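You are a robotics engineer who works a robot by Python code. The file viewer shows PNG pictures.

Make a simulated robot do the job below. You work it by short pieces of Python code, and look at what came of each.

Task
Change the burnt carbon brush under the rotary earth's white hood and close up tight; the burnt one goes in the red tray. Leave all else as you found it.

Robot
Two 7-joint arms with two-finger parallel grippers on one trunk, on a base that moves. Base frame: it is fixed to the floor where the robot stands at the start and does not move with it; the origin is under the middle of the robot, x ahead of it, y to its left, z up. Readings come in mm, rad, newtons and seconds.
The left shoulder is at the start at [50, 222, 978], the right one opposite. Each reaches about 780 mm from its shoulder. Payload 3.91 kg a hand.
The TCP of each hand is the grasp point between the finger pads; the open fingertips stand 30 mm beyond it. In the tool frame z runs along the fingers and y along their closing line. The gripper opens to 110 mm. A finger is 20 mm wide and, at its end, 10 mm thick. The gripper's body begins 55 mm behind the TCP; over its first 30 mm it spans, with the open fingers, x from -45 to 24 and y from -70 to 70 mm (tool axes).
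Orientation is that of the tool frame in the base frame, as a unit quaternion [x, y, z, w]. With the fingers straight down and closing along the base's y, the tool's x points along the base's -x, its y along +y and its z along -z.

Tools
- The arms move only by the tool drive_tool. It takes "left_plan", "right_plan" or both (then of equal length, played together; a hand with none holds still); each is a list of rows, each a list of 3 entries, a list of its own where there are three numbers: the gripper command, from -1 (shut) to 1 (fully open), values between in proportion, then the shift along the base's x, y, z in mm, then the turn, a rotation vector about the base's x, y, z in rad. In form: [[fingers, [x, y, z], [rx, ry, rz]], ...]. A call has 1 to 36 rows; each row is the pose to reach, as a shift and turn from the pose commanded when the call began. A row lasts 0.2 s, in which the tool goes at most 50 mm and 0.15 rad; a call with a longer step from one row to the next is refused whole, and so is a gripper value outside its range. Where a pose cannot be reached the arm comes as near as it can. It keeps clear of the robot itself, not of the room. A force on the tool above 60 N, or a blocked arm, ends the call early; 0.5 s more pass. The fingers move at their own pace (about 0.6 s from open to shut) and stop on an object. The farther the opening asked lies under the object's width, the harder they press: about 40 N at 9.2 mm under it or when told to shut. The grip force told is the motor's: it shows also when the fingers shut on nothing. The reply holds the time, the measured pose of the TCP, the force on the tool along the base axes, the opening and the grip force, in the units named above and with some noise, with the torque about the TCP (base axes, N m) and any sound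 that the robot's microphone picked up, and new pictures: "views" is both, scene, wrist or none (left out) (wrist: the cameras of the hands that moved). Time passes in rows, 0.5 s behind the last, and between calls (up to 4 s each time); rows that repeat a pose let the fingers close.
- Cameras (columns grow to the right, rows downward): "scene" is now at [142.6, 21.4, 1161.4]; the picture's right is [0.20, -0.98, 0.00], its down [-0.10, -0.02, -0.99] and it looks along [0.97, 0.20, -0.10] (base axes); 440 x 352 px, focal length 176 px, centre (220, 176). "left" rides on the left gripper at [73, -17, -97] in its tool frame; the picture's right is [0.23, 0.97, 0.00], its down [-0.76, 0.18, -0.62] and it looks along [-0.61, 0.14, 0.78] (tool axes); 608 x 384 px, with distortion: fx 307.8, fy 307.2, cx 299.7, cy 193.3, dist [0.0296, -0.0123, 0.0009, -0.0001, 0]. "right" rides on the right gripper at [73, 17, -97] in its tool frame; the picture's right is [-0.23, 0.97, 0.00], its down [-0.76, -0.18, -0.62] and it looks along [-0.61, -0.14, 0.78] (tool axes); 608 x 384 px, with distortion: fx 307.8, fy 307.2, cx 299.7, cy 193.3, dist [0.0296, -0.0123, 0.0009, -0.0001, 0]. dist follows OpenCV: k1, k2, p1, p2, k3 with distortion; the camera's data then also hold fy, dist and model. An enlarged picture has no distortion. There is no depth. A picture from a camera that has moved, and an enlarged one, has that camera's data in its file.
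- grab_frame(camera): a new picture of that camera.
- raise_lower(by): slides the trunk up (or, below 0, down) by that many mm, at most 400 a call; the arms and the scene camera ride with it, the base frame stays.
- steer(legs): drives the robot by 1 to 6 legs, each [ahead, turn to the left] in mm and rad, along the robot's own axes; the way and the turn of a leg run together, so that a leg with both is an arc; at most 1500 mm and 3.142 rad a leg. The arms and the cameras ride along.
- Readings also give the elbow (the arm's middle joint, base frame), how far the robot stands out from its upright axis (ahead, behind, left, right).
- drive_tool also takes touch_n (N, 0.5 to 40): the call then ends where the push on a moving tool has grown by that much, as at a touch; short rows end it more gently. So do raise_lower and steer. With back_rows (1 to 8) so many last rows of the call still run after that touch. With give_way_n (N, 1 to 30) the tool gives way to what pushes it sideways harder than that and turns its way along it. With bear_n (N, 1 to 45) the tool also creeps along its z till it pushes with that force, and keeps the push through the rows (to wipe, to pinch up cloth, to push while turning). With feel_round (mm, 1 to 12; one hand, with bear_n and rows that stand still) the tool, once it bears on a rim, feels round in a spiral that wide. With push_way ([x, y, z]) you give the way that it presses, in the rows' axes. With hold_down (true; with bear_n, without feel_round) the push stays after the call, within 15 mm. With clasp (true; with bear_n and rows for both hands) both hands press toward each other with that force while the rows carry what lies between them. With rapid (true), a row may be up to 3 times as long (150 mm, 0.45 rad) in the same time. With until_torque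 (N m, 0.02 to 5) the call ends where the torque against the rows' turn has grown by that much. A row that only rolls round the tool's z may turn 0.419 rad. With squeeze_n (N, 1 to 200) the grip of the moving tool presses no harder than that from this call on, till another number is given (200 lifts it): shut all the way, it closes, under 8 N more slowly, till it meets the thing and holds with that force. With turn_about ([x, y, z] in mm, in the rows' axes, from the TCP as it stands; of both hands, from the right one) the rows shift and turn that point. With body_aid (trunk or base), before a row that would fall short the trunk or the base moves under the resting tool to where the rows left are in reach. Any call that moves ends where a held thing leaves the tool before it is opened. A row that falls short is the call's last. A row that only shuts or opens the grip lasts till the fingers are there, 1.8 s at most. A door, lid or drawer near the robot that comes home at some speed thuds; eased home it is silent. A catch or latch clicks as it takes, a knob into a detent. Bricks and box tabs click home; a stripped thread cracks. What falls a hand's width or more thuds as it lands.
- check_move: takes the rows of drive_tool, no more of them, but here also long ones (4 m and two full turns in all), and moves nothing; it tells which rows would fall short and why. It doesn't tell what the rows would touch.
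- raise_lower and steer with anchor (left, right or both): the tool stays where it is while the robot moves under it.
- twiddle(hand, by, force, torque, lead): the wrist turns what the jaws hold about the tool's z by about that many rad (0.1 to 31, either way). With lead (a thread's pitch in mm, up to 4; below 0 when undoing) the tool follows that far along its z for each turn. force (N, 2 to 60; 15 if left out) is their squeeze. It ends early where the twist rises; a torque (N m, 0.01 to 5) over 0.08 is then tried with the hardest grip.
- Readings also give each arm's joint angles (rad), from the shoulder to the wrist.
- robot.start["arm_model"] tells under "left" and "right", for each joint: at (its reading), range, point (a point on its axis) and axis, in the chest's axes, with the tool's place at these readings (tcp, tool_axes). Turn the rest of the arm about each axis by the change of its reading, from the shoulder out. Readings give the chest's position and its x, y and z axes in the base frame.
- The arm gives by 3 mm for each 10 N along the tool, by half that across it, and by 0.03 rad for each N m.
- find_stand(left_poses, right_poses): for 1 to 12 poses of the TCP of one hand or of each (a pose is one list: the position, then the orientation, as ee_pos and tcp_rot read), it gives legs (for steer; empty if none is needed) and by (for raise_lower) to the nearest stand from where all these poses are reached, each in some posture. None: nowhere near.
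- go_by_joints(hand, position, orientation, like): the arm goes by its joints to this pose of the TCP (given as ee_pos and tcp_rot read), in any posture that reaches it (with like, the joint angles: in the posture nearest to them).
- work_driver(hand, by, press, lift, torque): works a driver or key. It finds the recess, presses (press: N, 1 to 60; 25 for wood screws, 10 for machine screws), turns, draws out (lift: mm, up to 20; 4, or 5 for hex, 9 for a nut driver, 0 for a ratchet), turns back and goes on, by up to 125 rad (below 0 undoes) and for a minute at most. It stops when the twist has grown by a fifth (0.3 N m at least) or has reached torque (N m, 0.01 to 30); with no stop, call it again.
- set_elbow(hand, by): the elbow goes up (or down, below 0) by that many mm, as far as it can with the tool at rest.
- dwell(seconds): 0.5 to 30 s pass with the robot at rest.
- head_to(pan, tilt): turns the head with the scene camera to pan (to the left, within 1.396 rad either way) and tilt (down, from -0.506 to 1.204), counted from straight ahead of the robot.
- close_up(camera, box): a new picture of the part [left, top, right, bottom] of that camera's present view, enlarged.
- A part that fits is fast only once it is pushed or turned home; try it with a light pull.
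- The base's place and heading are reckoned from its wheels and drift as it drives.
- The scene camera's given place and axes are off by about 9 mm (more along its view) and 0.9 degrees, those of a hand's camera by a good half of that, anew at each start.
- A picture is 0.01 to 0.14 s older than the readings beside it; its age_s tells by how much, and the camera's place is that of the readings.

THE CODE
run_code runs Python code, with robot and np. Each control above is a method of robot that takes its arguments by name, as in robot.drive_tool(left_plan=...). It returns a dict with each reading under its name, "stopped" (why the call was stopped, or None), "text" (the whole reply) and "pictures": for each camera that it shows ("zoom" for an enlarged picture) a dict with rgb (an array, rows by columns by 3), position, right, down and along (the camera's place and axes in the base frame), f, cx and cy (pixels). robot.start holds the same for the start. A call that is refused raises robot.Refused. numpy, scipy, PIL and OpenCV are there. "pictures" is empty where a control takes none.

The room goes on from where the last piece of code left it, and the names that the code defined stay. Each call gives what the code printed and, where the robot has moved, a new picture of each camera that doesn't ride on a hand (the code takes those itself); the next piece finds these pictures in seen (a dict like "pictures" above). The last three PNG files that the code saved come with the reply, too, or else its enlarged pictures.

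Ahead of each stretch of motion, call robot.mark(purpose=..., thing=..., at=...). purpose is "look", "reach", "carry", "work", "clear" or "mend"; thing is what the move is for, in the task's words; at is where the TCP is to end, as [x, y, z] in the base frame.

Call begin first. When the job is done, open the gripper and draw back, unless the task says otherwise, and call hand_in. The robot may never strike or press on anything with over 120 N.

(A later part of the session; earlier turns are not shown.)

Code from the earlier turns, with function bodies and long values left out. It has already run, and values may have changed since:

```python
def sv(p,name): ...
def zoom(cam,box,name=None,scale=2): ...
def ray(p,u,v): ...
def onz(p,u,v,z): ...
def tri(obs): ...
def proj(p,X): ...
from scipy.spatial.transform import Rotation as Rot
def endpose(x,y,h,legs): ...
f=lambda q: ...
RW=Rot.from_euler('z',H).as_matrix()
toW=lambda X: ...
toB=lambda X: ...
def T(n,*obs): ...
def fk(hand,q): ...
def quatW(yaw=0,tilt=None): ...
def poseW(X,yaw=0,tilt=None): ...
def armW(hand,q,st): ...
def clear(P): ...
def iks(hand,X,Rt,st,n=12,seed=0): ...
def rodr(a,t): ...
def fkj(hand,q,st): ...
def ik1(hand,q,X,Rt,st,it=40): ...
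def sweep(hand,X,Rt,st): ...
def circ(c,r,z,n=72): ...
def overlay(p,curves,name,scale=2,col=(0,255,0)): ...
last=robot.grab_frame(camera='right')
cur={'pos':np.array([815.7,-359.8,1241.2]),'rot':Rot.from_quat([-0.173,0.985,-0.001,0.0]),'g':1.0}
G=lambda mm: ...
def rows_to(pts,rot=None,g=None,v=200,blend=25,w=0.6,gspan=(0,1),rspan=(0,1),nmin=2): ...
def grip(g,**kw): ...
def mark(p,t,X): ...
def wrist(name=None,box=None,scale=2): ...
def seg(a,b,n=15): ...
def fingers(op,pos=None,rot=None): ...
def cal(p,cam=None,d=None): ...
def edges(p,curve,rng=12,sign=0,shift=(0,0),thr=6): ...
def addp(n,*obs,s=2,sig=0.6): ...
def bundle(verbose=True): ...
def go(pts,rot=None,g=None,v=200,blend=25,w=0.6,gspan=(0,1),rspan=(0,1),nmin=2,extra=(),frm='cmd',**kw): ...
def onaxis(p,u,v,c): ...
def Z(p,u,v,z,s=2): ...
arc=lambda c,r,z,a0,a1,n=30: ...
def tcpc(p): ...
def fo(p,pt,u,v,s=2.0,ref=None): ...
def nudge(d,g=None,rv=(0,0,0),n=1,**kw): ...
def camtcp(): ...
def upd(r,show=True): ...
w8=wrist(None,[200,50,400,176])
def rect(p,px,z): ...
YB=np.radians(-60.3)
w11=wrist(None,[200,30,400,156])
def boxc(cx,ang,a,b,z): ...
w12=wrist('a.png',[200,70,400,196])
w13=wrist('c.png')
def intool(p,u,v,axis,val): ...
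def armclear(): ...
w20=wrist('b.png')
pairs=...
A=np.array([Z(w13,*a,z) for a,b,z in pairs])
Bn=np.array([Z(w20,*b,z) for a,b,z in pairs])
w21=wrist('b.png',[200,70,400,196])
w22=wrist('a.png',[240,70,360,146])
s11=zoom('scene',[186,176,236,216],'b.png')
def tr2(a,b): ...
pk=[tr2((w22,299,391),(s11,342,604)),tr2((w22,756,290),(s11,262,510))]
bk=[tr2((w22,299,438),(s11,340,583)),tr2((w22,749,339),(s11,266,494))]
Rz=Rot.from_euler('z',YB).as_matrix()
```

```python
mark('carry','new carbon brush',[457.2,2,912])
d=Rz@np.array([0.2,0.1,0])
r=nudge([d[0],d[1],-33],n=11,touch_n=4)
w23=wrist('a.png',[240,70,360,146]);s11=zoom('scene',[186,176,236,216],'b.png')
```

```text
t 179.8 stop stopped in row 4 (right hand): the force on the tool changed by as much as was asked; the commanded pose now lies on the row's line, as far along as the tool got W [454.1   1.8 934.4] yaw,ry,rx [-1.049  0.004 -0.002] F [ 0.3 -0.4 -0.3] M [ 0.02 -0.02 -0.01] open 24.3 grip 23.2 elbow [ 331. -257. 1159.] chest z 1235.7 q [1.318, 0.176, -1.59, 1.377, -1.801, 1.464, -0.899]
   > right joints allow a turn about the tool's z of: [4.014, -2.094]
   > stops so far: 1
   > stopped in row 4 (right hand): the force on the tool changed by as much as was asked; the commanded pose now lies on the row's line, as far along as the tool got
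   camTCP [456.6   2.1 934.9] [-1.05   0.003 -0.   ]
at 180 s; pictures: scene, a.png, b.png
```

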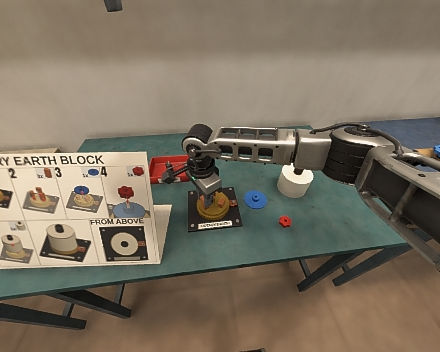

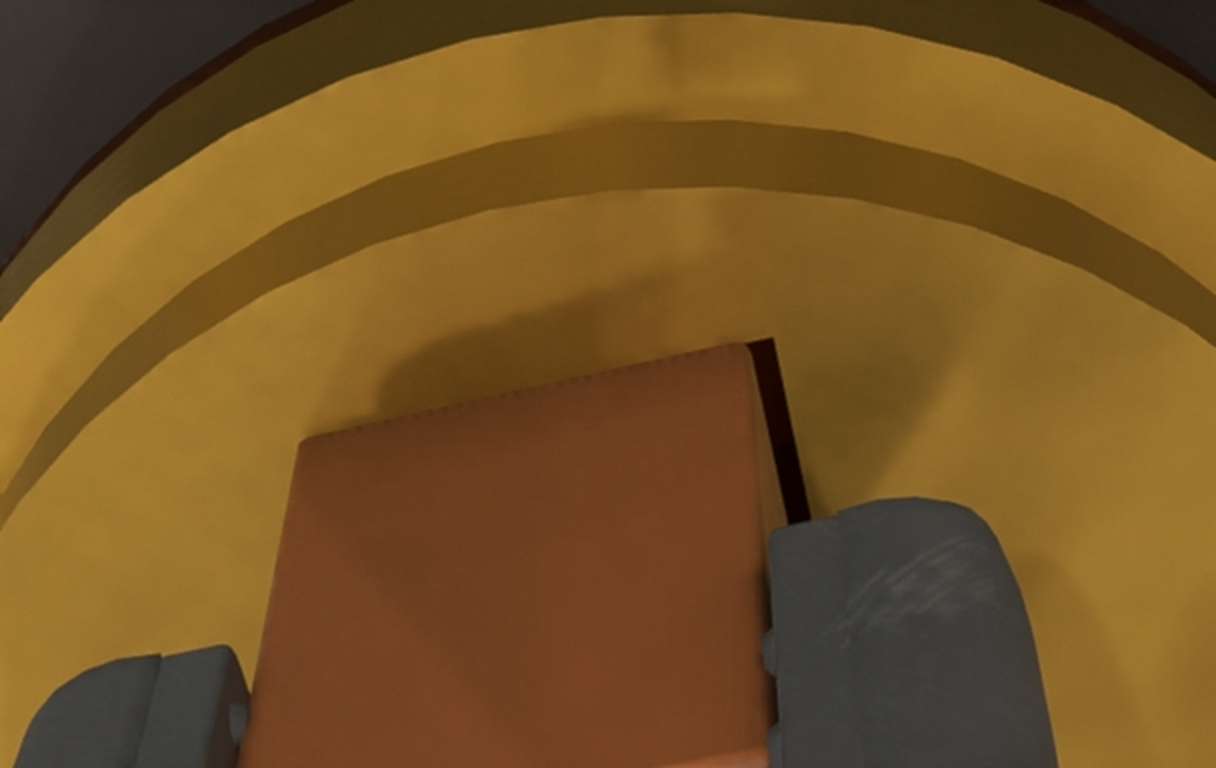

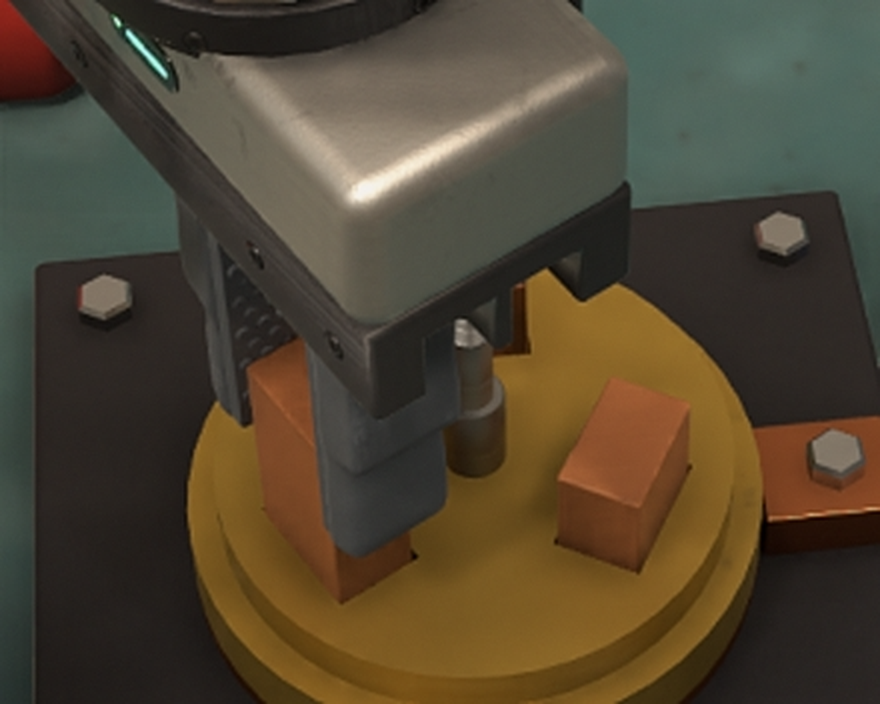

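```python
d=RW@Rz@np.array([0.8,0.8,0])
rows=[[-1,[d[0],d[1],0.0],[0,0,0]]]+[[-1,[d[0],d[1],-float(z)],[0,0,0]] for z in (1,3,6,10,14,18,21,24,27)]
r=upd(robot.drive_tool(right_plan=rows,touch_n=6));cur['cmd']=cur['pos'].copy()
w23=wrist('a.png',[240,70,360,146]);s11=zoom('scene',[186,176,236,216],'b.png')
```

```text
t 182.1 stop None W [456.3   0.9 910.5] yaw,ry,rx [-1.049  0.002  0.001] F [-0.9  1.5  3.7] M [ 0.02 -0.04 -0.04] open 24.3 grip 23.2 elbow [ 330. -255. 1149.] chest z 1235.5 q [1.279, 0.168, -1.613, 1.339, -1.831, 1.419, -0.918]
   > right joints allow a turn about the tool's z of: [4.363, -2.094]
   > stops so far: 1
   camTCP [458.2   0.2 911.1] [-1.051  0.002 -0.001]
at 182 s; pictures: scene, a.png, b.png
```

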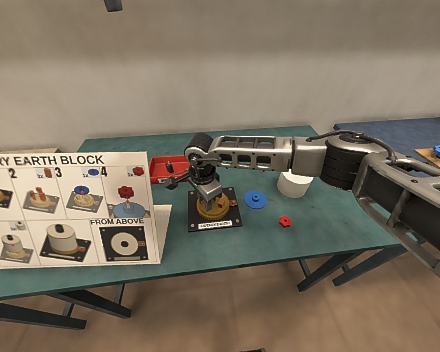

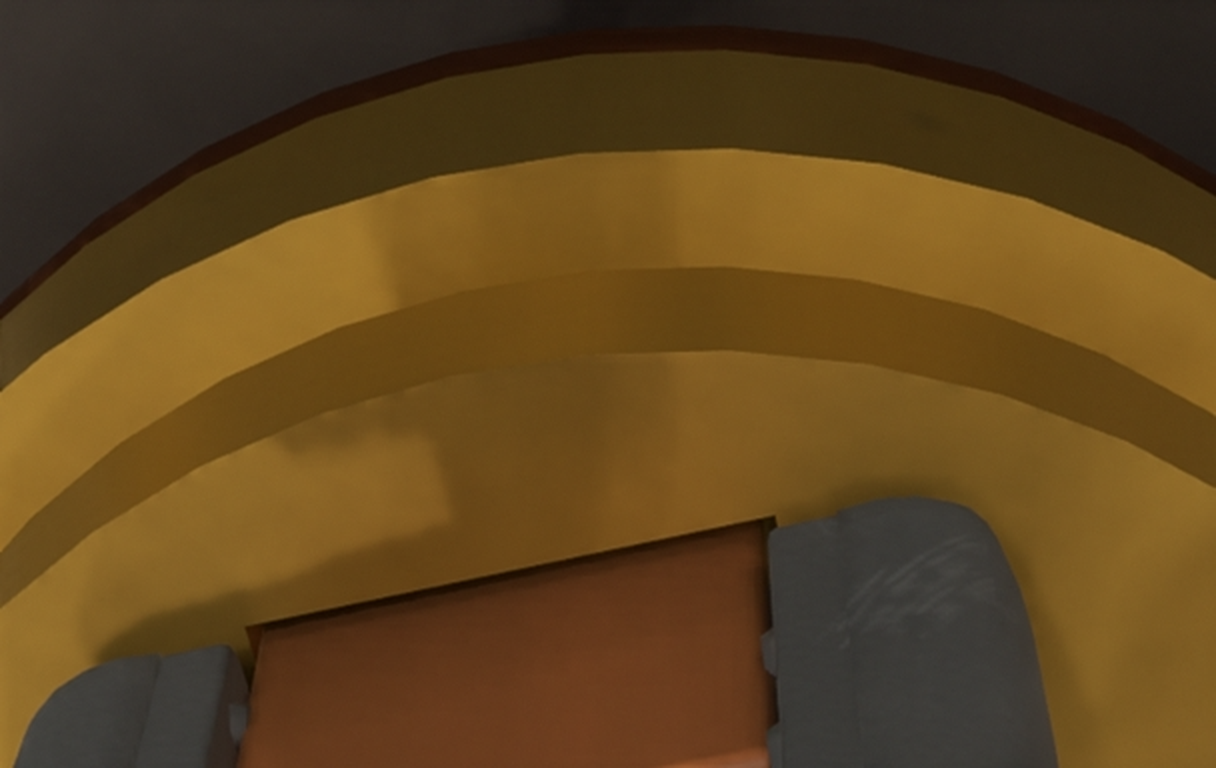

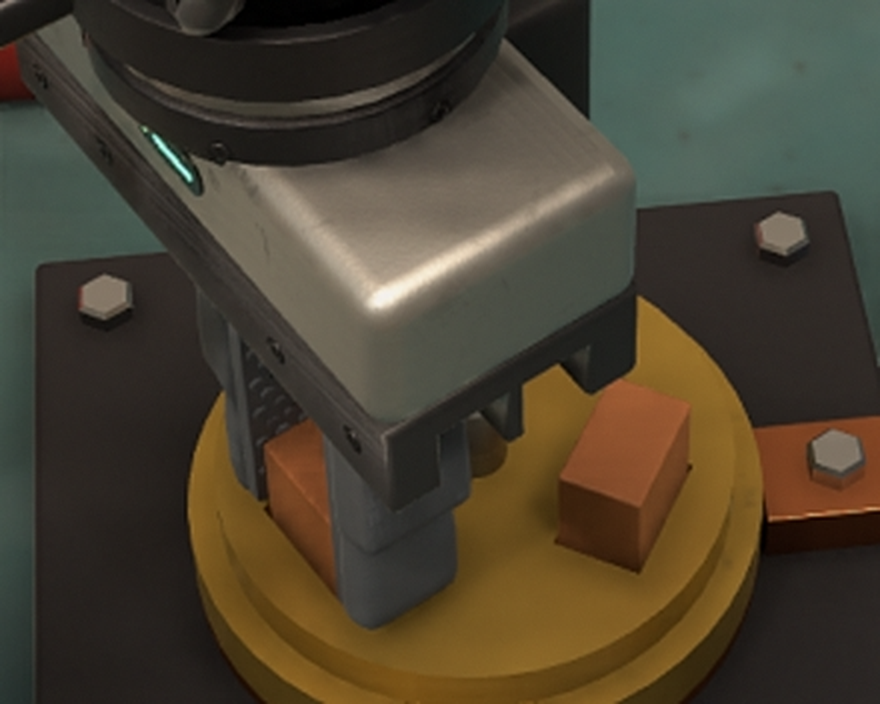

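```python
mark('clear','new carbon brush',[458.3,0.6,990])
nudge([0,0.3,1.5],G(38))
cur['cmd']=cur['pos'].copy()
PQ=np.array([490.2,-178.7])
mark('reach','blue plate',[*PQ,878])
go([[458.3,0.8,1005],[*PQ,985],[*PQ,900]],quatW(-0.5),G(40),blend=25,rspan=(0.25,0.9))
s12=zoom('scene',[184,182,248,234],'b.png')
w24=wrist(None,[200,50,400,176]);overlay(cal(w24),fingers(last['right_opening'])+[circ(PQ,12.5,858),circ(PQ,4.5,858),circ(PQ,39.3,845)],'a.png')
```

```text
t 182.7 stop None W [458.    0.9 909.8] yaw,ry,rx [-1.049  0.002  0.001] F [ 0.2  1.  -0.2] M [-0.02  0.02 -0.01] open 38.1 grip 0.0 elbow [ 330. -254. 1151.] chest z 1235.4 q [1.278, 0.168, -1.614, 1.335, -1.831, 1.417, -0.92]
   > right joints allow a turn about the tool's z of: [4.363, -2.094]
   > stops so far: 1
   camTCP [458.8   0.2 910.4] [-1.051  0.001  0.003]
t 185.6 stop None W [ 487.3 -178.7  898.9] yaw,ry,rx [-0.505 -0.003  0.001] F [-0.   0.4  0.1] M [-0.01 -0.02  0.02] open 38.1 grip 0.1 elbow [ 288. -374. 1156.] chest z 1235.4 q [1.269, 0.602, -1.602, 1.445, -1.799, 1.342, -1.787]
   > right joints allow a turn about the tool's z of: [4.887, -1.222]
   > stops so far: 1
   camTCP [ 488.7 -176.9  898.4] [-0.504 -0.001 -0.003]
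   cmd [ 490.2 -178.7  900. ]
at 186 s; pictures: scene, b.png, a.png
```

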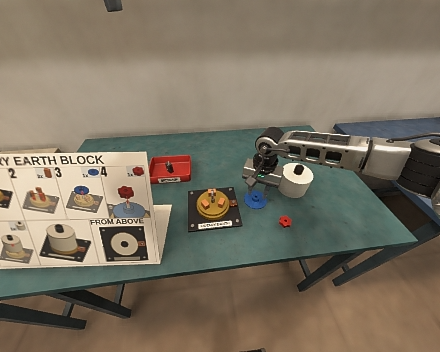

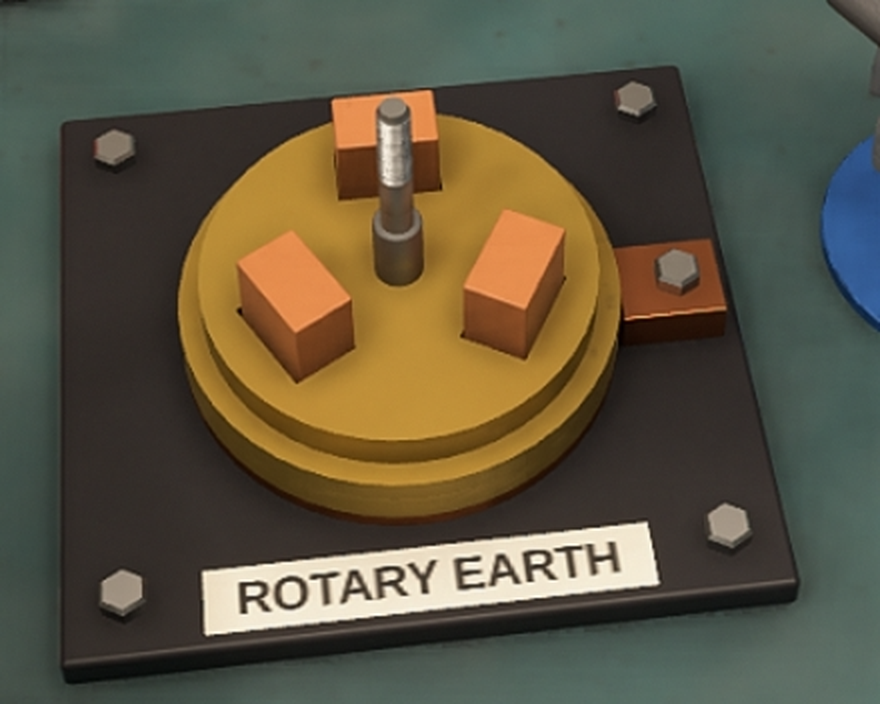

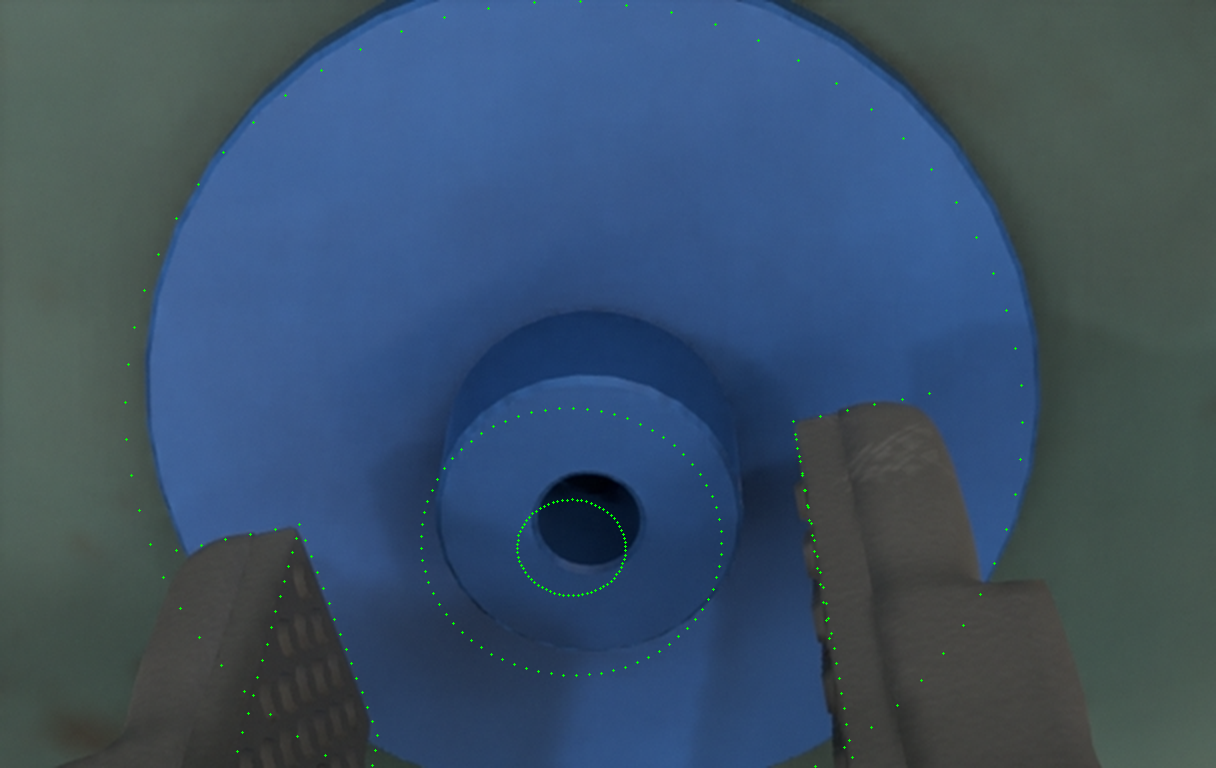

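```python
ms=[rect(s12,q,898.5) for q in ([(236,264),(292,231),(352,299),(296,332)],[(506,209),(566,231),(526,309),(462,286)],[(331,98),(432,90),(438,140),(334,148)])]
cc=np.mean(ms,0);print([np.linalg.norm((m-cc)[:2]).round(2) for m in ms],cc,Z(s12,392,110,938))
X=Z(w24,589,521,858.5);print(X)
go([[X[0],X[1],878.3]],quatW(-0.5),G(34),v=70,frm='meas')
grip(-1,squeeze_n=25)
w25=wrist('a.png',[200,70,400,196])
P=toW(cur['pos']);cur['cmd']=cur['pos'].copy()
c=np.array([472.7,-24.7])
mark('carry','blue plate',[*c,936])
go([P+[0,0,125],[*c,1003],[*c,982]],quatW(-0.5),blend=35,v=170)
w26=wrist('b.png',[150,20,450,210]);s13=zoom('scene',[184,166,248,218],'c.png')
```

```text
c [458.333  -0.829 898.5  ] sides 15.21 23.86 ang -60.3 -149.1
c [458.425 -51.497 898.5  ] sides 15.48 23.86 ang -121.2 148.8
c [503.231 -25.474 898.5  ] sides 24.73 15.65 ang -91.3 178.7
[np.float64(29.24), np.float64(29.59), np.float64(29.9)] [473.33  -25.933 898.5  ] [472.783 -25.753 938.   ]
[ 489.11  -175.702  858.5  ]
t 186.6 stop None W [ 488.9 -177.8  878.9] yaw,ry,rx [-0.493 -0.002 -0.001] F [ 0.5 -0.1 -1. ] M [-0.01  0.01  0.02] open 34.4 grip 0.0 elbow [ 291. -368. 1148.] chest z 1235.4 q [1.237, 0.578, -1.614, 1.398, -1.817, 1.306, -1.808]
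   > right joints allow a turn about the tool's z of: [4.887, -1.222]
   > stops so far: 1
   camTCP [ 488.9 -176.5  879.4] [-0.496 -0.    -0.001]
   cmd [ 490.4 -177.3  879.7]
t 187.4 stop None W [ 488.9 -177.9  878.9] yaw,ry,rx [-0.493 -0.002 -0.001] F [ 0.2 -0.7  0.3] M [ 0.02 -0.02 -0.06] open 25.4 grip 23.5 elbow [ 291. -368. 1148.] chest z 1235.4 q [1.237, 0.578, -1.614, 1.398, -1.817, 1.306, -1.808]
   > right_mean force: [0.0, 0.27, 0.06]
   > right joints allow a turn about the tool's z of: [4.887, -1.222]
   > stops so far: 1
   camTCP [ 488.9 -176.6  879.4] [-0.496 -0.    -0.001]
t 190.3 stop None W [472.5 -24.1 980.7] yaw,ry,rx [-0.503 -0.    -0.004] F [-0.  -0.3 -2.3] M [ 0.01 -0.    0.  ] open 25.3 grip 23.5 elbow [ 337. -280. 1185.] chest z 1233.4 q [1.405, 0.243, -1.548, 1.401, -1.728, 1.531, -1.499]
   > right joints allow a turn about the tool's z of: [4.538, -1.396]
   > stops so far: 1
   camTCP [475.3 -23.9 981.3] [-0.505  0.    -0.005]
   cmd [472.7 -24.7 982. ]
at 190 s; pictures: scene, a.png, b.png, c.png
```

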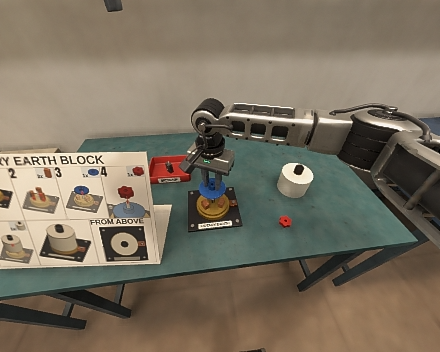

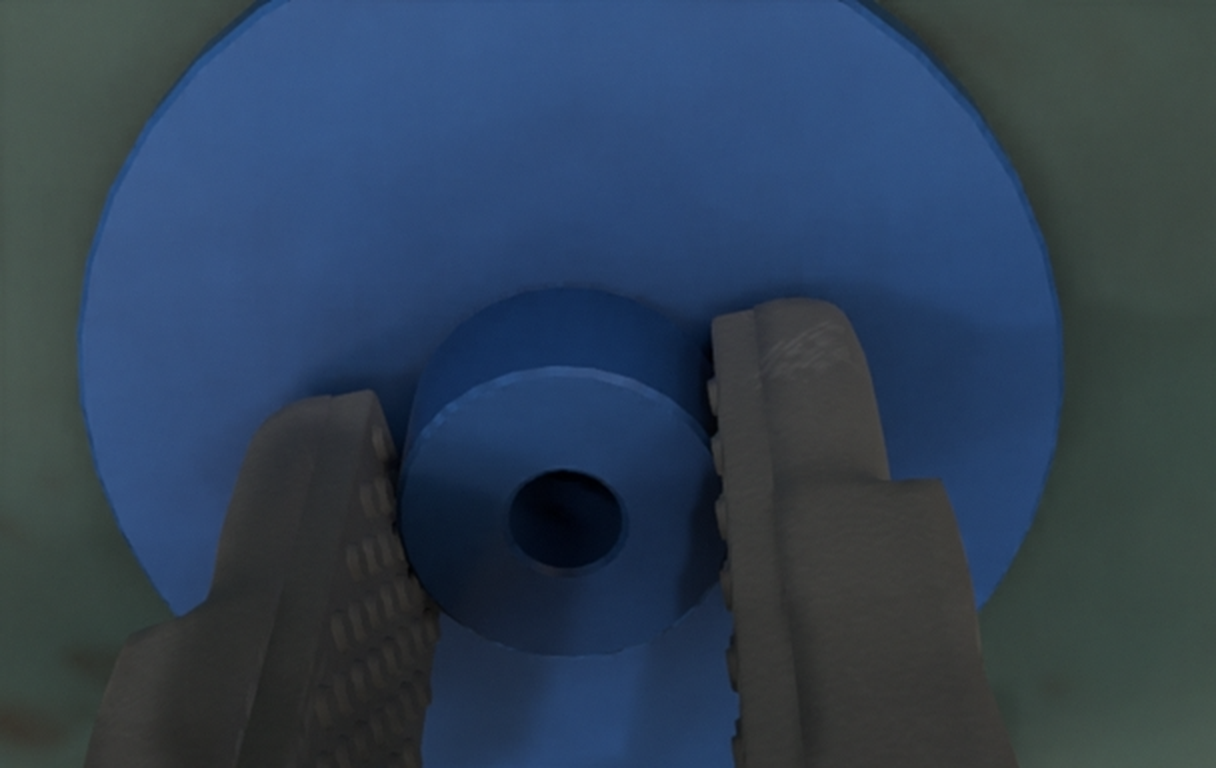

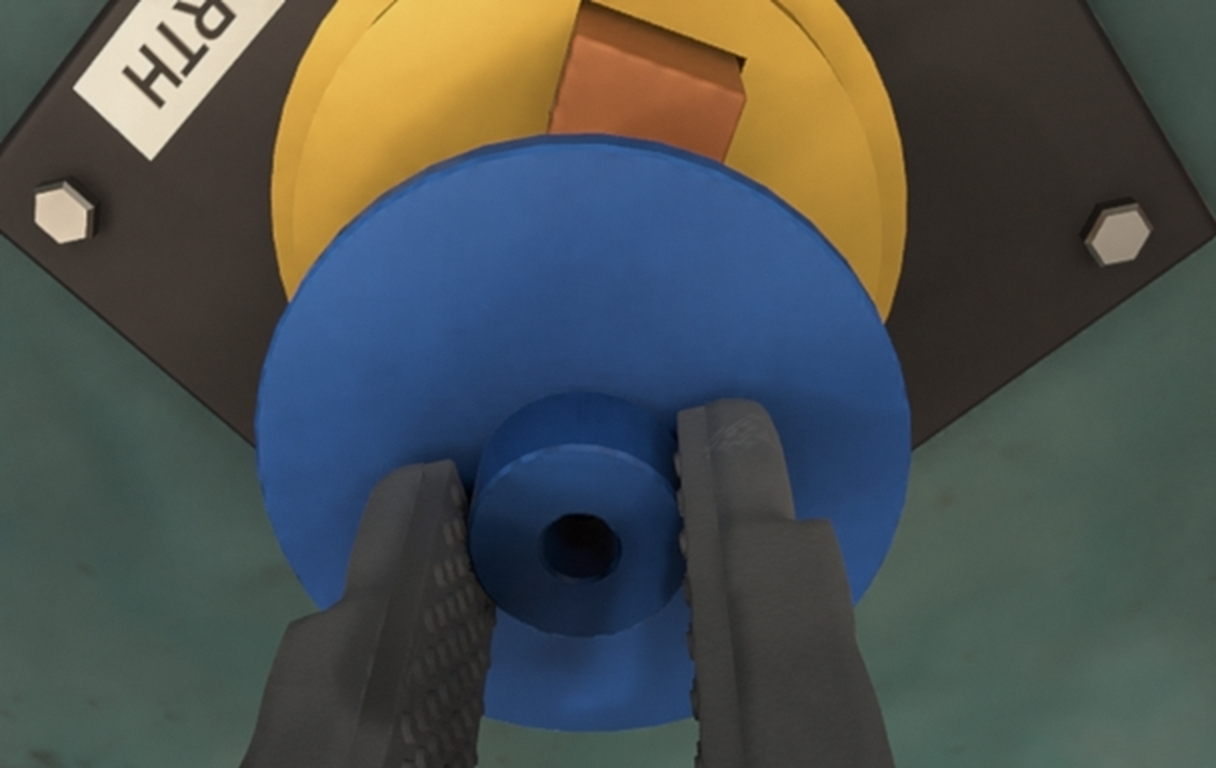

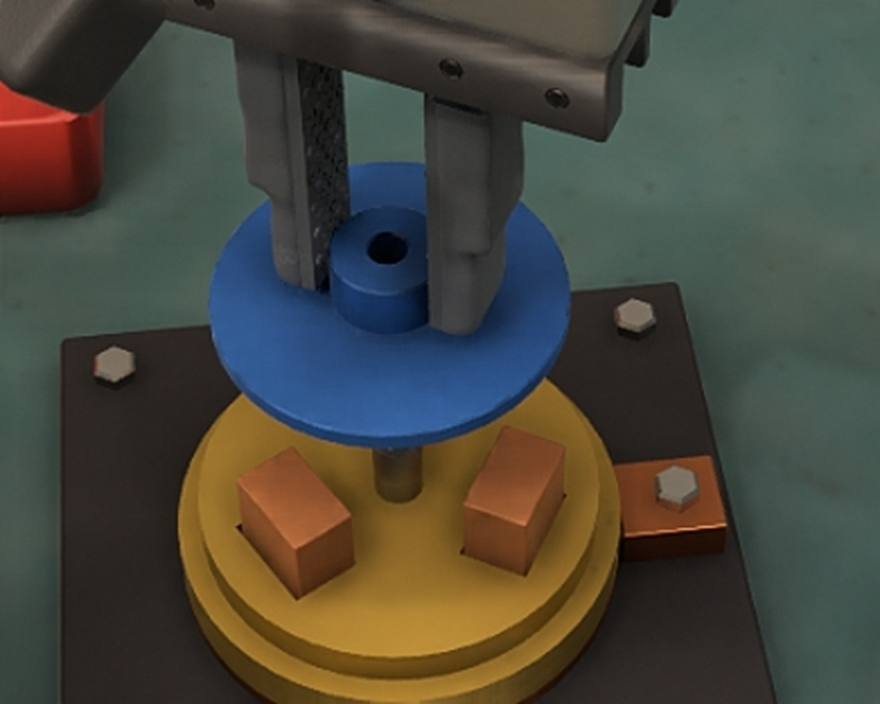

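```python
fr=tr2((w26,62,214),(s12,727,525));bl=tr2((w26,1118,236),(s13,114,364));h=tr2((w26,579,548),(s13,387,248));print(fr,bl,h,(fr[0]+bl[0])/2)
for z in (853,855,857):
    a=Z(w26,62,214,z);b=Z(w26,1118,236,z);print(z,(a+b)/2,np.linalg.norm(a-b))
for z in (959,960.5,962): print(Z(w26,579,548,z),Z(s13,387,248,z))
print('pocket corner',Z(w26,746,57,878.7),Z(w22,756,290,878.7),Z(w11,694,404,878.7))
print('stud',Z(w8,558,718,937.5),Z(s12,392,110,937.5))
E=np.r_[edges(cal(w26),arc(c,53,870,45,85,14),8),edges(cal(w26),arc(c,53,870,205,245,14),8)]
overlay(cal(w26),[circ(c,53,870),circ(c,47.5,878.7)],'a.png')
```

```text
(array([410.41 , -94.107, 852.564]), [0.8, 0.8]) (array([535.7  ,  43.872, 858.134]), [0.6, 0.6]) (array([475.597, -24.993, 959.845]), [0.9, 0.9]) [473.055 -25.117 855.349]
853 [474.189 -24.134 853.   ] 188.27801639819086
855 [473.726 -23.667 855.   ] 186.61412375775646
857 [473.263 -23.201 857.   ] 184.95023111732223
[475.245 -24.567 959.   ] [477.296 -25.646 959.   ]
[474.578 -23.903 960.5  ] [475.96  -25.569 960.5  ]
[473.912 -23.239 962.   ] [474.623 -25.491 962.   ]
pocket corner [465.44   14.919 878.7  ] [463.778  15.466 878.7  ] [465.525  14.088 878.7  ]
stud [472.682 -24.667 937.5  ] [473.2   -25.777 937.5  ]
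at 190 s; pictures: a.png
```

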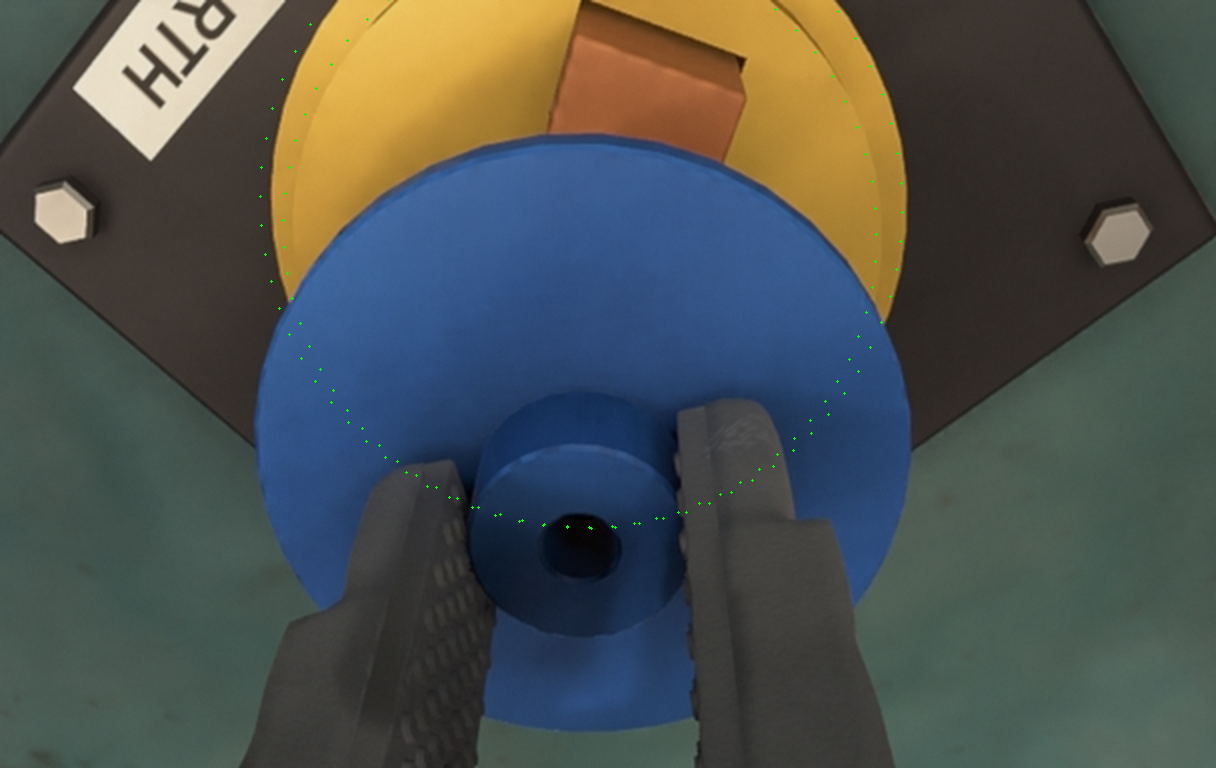

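```python
d=RW@np.array([-1.3,-0.1,0])
rows=[[-1,[d[0],d[1],-float(z)],[0,0,0]] for z in (2,4,6,8,11,15,20,25,30,35,39,42,45,47,49,51)]
r=upd(robot.drive_tool(right_plan=rows,touch_n=6));cur['cmd']=cur['pos'].copy()
w27=wrist('a.png',[200,70,400,196]);s13=zoom('scene',[184,176,248,228],'c.png')
```

```text
t 193.9 stop stopped in row 16 (right hand): the force on the tool changed by as much as was asked; the commanded pose now lies on the row's line, as far along as the tool got W [471.4 -24.4 936.6] yaw,ry,rx [-0.503 -0.001 -0.003] F [-0.6  0.6 -0.1] M [ 0.01 -0.05  0.01] open 25.3 grip 23.2 elbow [ 335. -273. 1165.] chest z 1233.4 q [1.333, 0.234, -1.593, 1.367, -1.784, 1.452, -1.51]
   > right joints allow a turn about the tool's z of: [4.887, -1.396]
   > stops so far: 1
   > stopped in row 16 (right hand): the force on the tool changed by as much as was asked; the commanded pose now lies on the row's line, as far along as the tool got
   camTCP [473.  -25.  937.1] [-0.505  0.001 -0.005]
at 194 s; pictures: scene, a.png, c.png
```

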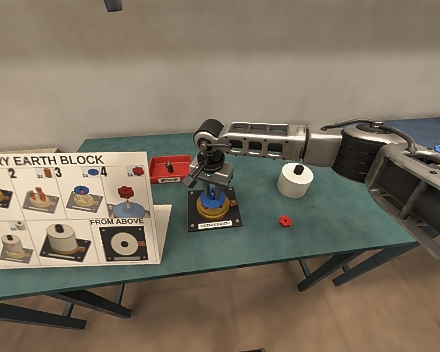

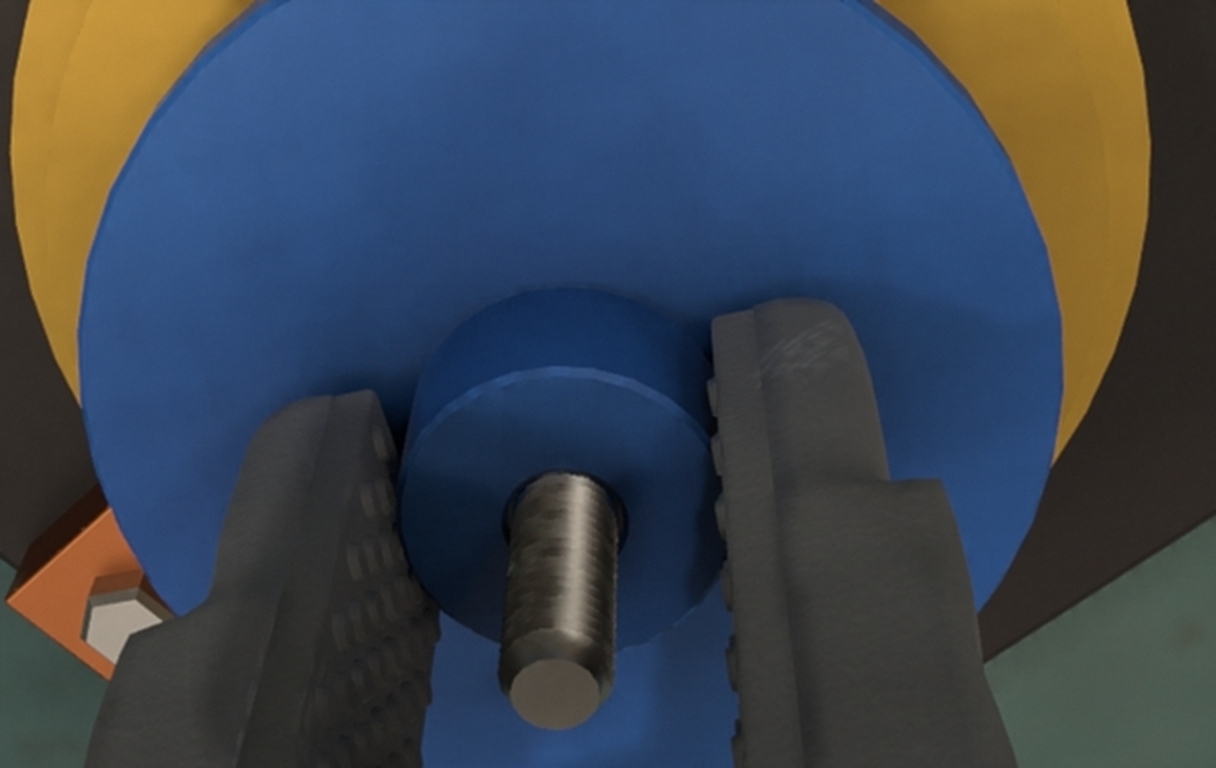

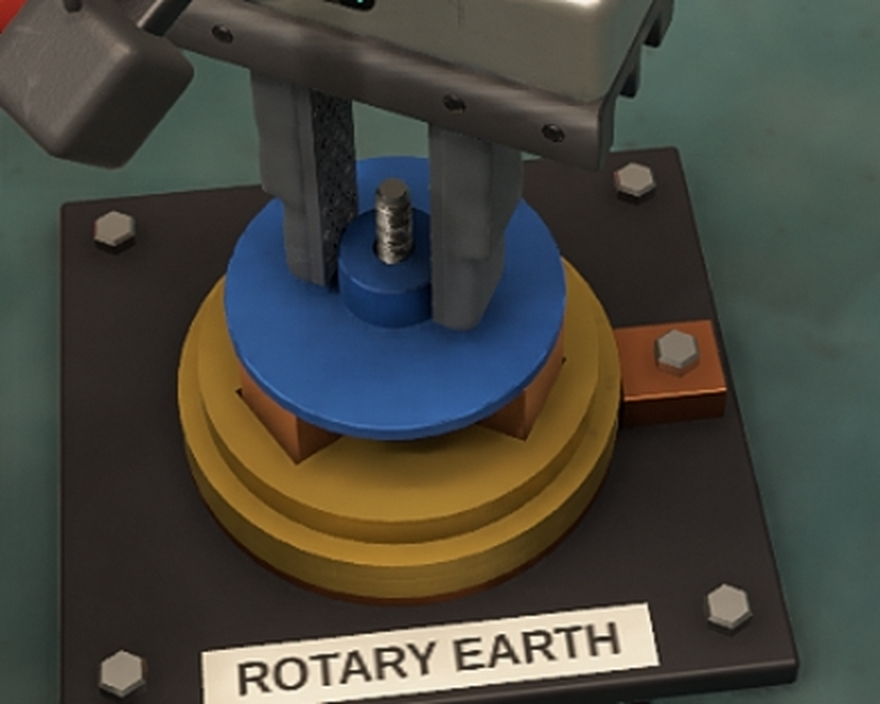

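```python
mark('clear','blue plate',[473,-25,990])
grip(G(40))
NQ=np.array([386.6,-243.5])
mark('reach','red star nut',[*NQ,877])
go([[473,-25,1005],[*NQ,965],[*NQ,900]],quatW(-0.505),G(46),blend=28,gspan=(0.3,0.7))
w28=wrist(None,[200,50,400,176]);overlay(cal(w28),fingers(last['right_opening'])+[circ(NQ,4.2,861),circ(NQ,18.3,861)],'a.png')
s14=zoom('scene',[184,176,248,228],'c.png')
```

```text
t 194.6 stop None W [471.9 -26.7 934.6] yaw,ry,rx [-0.503 -0.001 -0.003] F [ 0.7 -0.2  0.6] M [-0.03  0.04  0.01] open 40.3 grip 0.0 elbow [ 333. -276. 1164.] chest z 1233.4 q [1.333, 0.237, -1.593, 1.37, -1.784, 1.452, -1.51]
   > right_mean force: [-0.03, 0.0, 0.05]
   > right joints allow a turn about the tool's z of: [4.887, -1.396]
   > stops so far: 1
   camTCP [473.1 -26.3 937.1] [-0.505  0.    -0.002]
t 197.4 stop None W [ 384.3 -242.2  899.2] yaw,ry,rx [-0.503 -0.003  0.001] F [0.7 0.1 0. ] M [ 0.01 -0.03  0.  ] open 45.2 grip 0.0 elbow [ 210. -459. 1167.] chest z 1233.4 q [1.204, 0.988, -1.62, 1.922, -1.892, 1.311, -1.677]
   > right joints allow a turn about the tool's z of: [4.712, -1.222]
   > stops so far: 1
   camTCP [ 385.6 -242.7  900.9] [-0.503 -0.003  0.001]
   cmd [ 386.6 -243.5  900. ]
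at 197 s; pictures: scene, a.png, c.png
```

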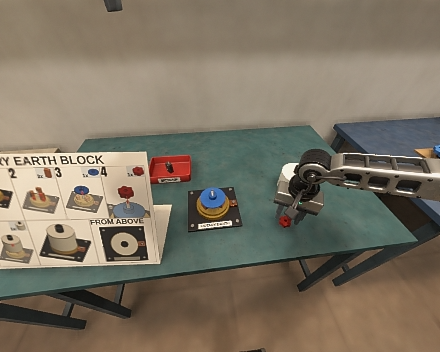

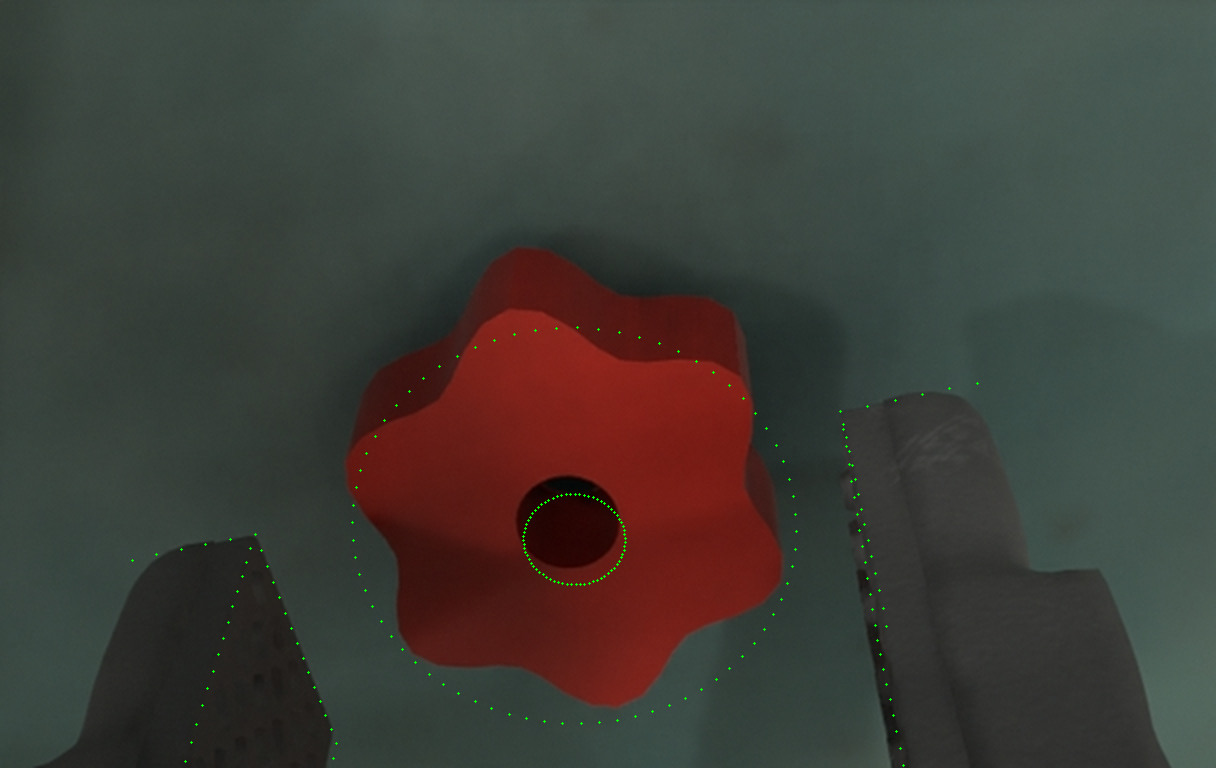

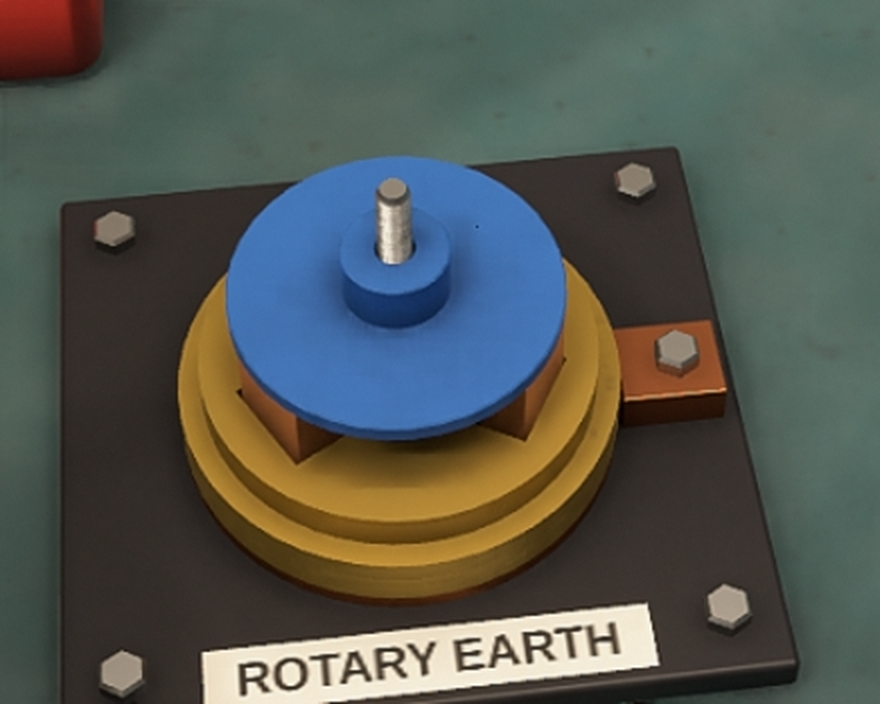

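```python
X=Z(w28,568,522,861.5);print(X)
go([[X[0],X[1],876.3]],quatW(-0.505),G(42),v=70,frm='meas')
grip(-1,squeeze_n=20)
w29=wrist('a.png',[200,70,400,196])
P=toW(cur['pos'])
mark('carry','red star nut',[*c,957])
go([P+[0,0,125],[472.7,-25.3,1000],[472.7,-25.3,979]],quatW(0.45),blend=35,v=170,rspan=(0.25,0.92))
w30=wrist('b.png',[150,0,450,190]);s15=zoom('scene',[184,166,248,218],'c.png')
```

```text
[ 384.855 -242.566  861.5  ]
t 198.4 stop None W [ 384.2 -243.9  875.3] yaw,ry,rx [-0.503 -0.003  0.001] F [ 0.1 -0.3 -0.7] M [ 0.03  0.03 -0.02] open 42.2 grip 0.0 elbow [ 214. -459. 1161.] chest z 1233.4 q [1.159, 0.967, -1.637, 1.881, -1.932, 1.262, -1.681]
   > right joints allow a turn about the tool's z of: [5.236, -1.396]
   > stops so far: 1
   camTCP [ 385.1 -243.3  876.8] [-0.505 -0.002 -0.   ]
   cmd [ 385.7 -243.2  875.5]
t 199.4 stop None W [ 383.6 -242.9  875.8] yaw,ry,rx [-0.503  0.006  0.001] F [ 0.5 -0.7 -0.6] M [-0.01  0.    0.03] open 31.5 grip 17.7 elbow [ 210. -455. 1160.] chest z 1233.4 q [1.159, 0.963, -1.637, 1.876, -1.925, 1.265, -1.684]
   > right_mean force: [0.24, -0.06, 0.38]
   > right joints allow a turn about the tool's z of: [5.236, -1.396]
   > stops so far: 1
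   camTCP [ 385.5 -242.4  875.9] [-0.503  0.004  0.003]
t 202.9 stop None W [472.  -26.4 977.9] yaw,ry,rx [0.448 0.    0.004] F [-0.4  0.5 -0.5] M [-0.03 -0.02 -0.03] open 31.5 grip 17.7 elbow [ 336. -281. 1188.] chest z 1233.2 q [1.41, 0.258, -1.567, 1.419, -1.717, 1.506, -2.447]
   > right joints allow a turn about the tool's z of: [5.585, -0.524]
   > stops so far: 1
   camTCP [473.1 -25.9 978.7] [ 0.448 -0.002  0.006]
   cmd [472.7 -25.3 979. ]
at 203 s; pictures: scene, a.png, b.png, c.png
```

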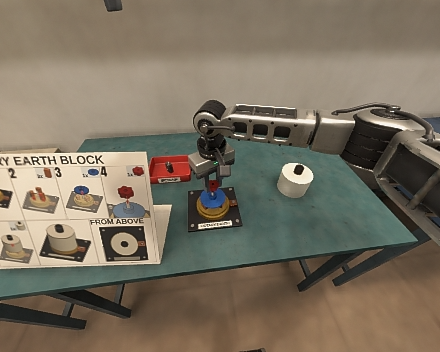

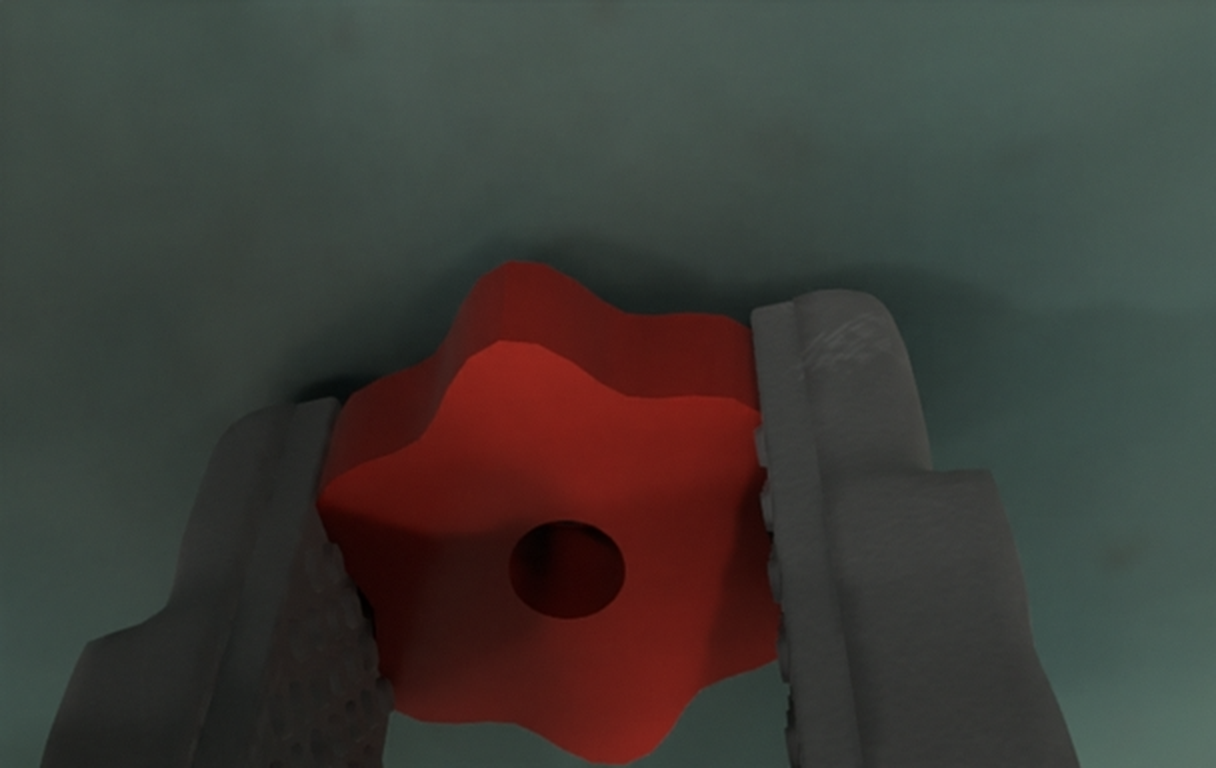

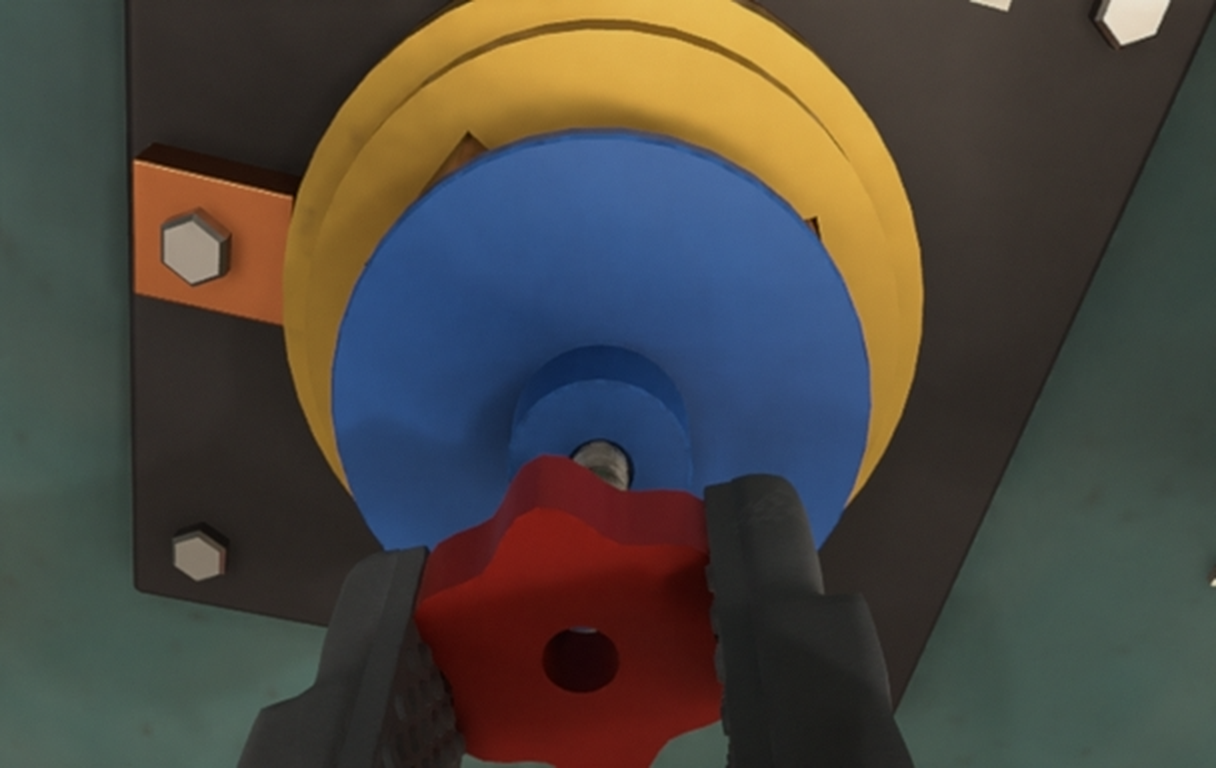

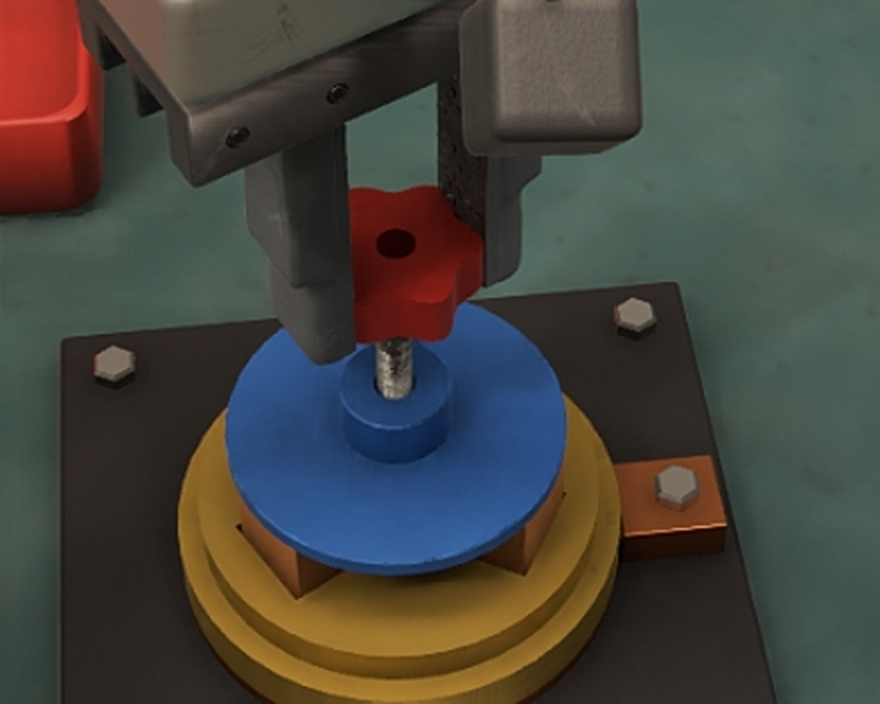

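```python
print(tr2((w30,581,660),(s15,395,243)))
for z in (963,964,965): print(Z(w30,581,660,z),Z(s15,395,243,z))
print('hub',Z(w30,601,469,916),Z(s15,396,385,916),Z(s14,393,189,937.5))
```

```text
(array([468.886, -26.839, 969.71 ]), [0.2, 0.2])
[473.389 -25.879 963.   ] [474.733 -27.334 963.   ]
[472.738 -26.003 964.   ] [473.838 -27.277 964.   ]
[472.087 -26.127 965.   ] [472.944 -27.221 965.   ]
hub [472.715 -23.886 916.   ] [473.716 -26.094 916.   ] [473.8   -26.056 937.5  ]
at 203 s; pictures: none, as the robot has not moved
```

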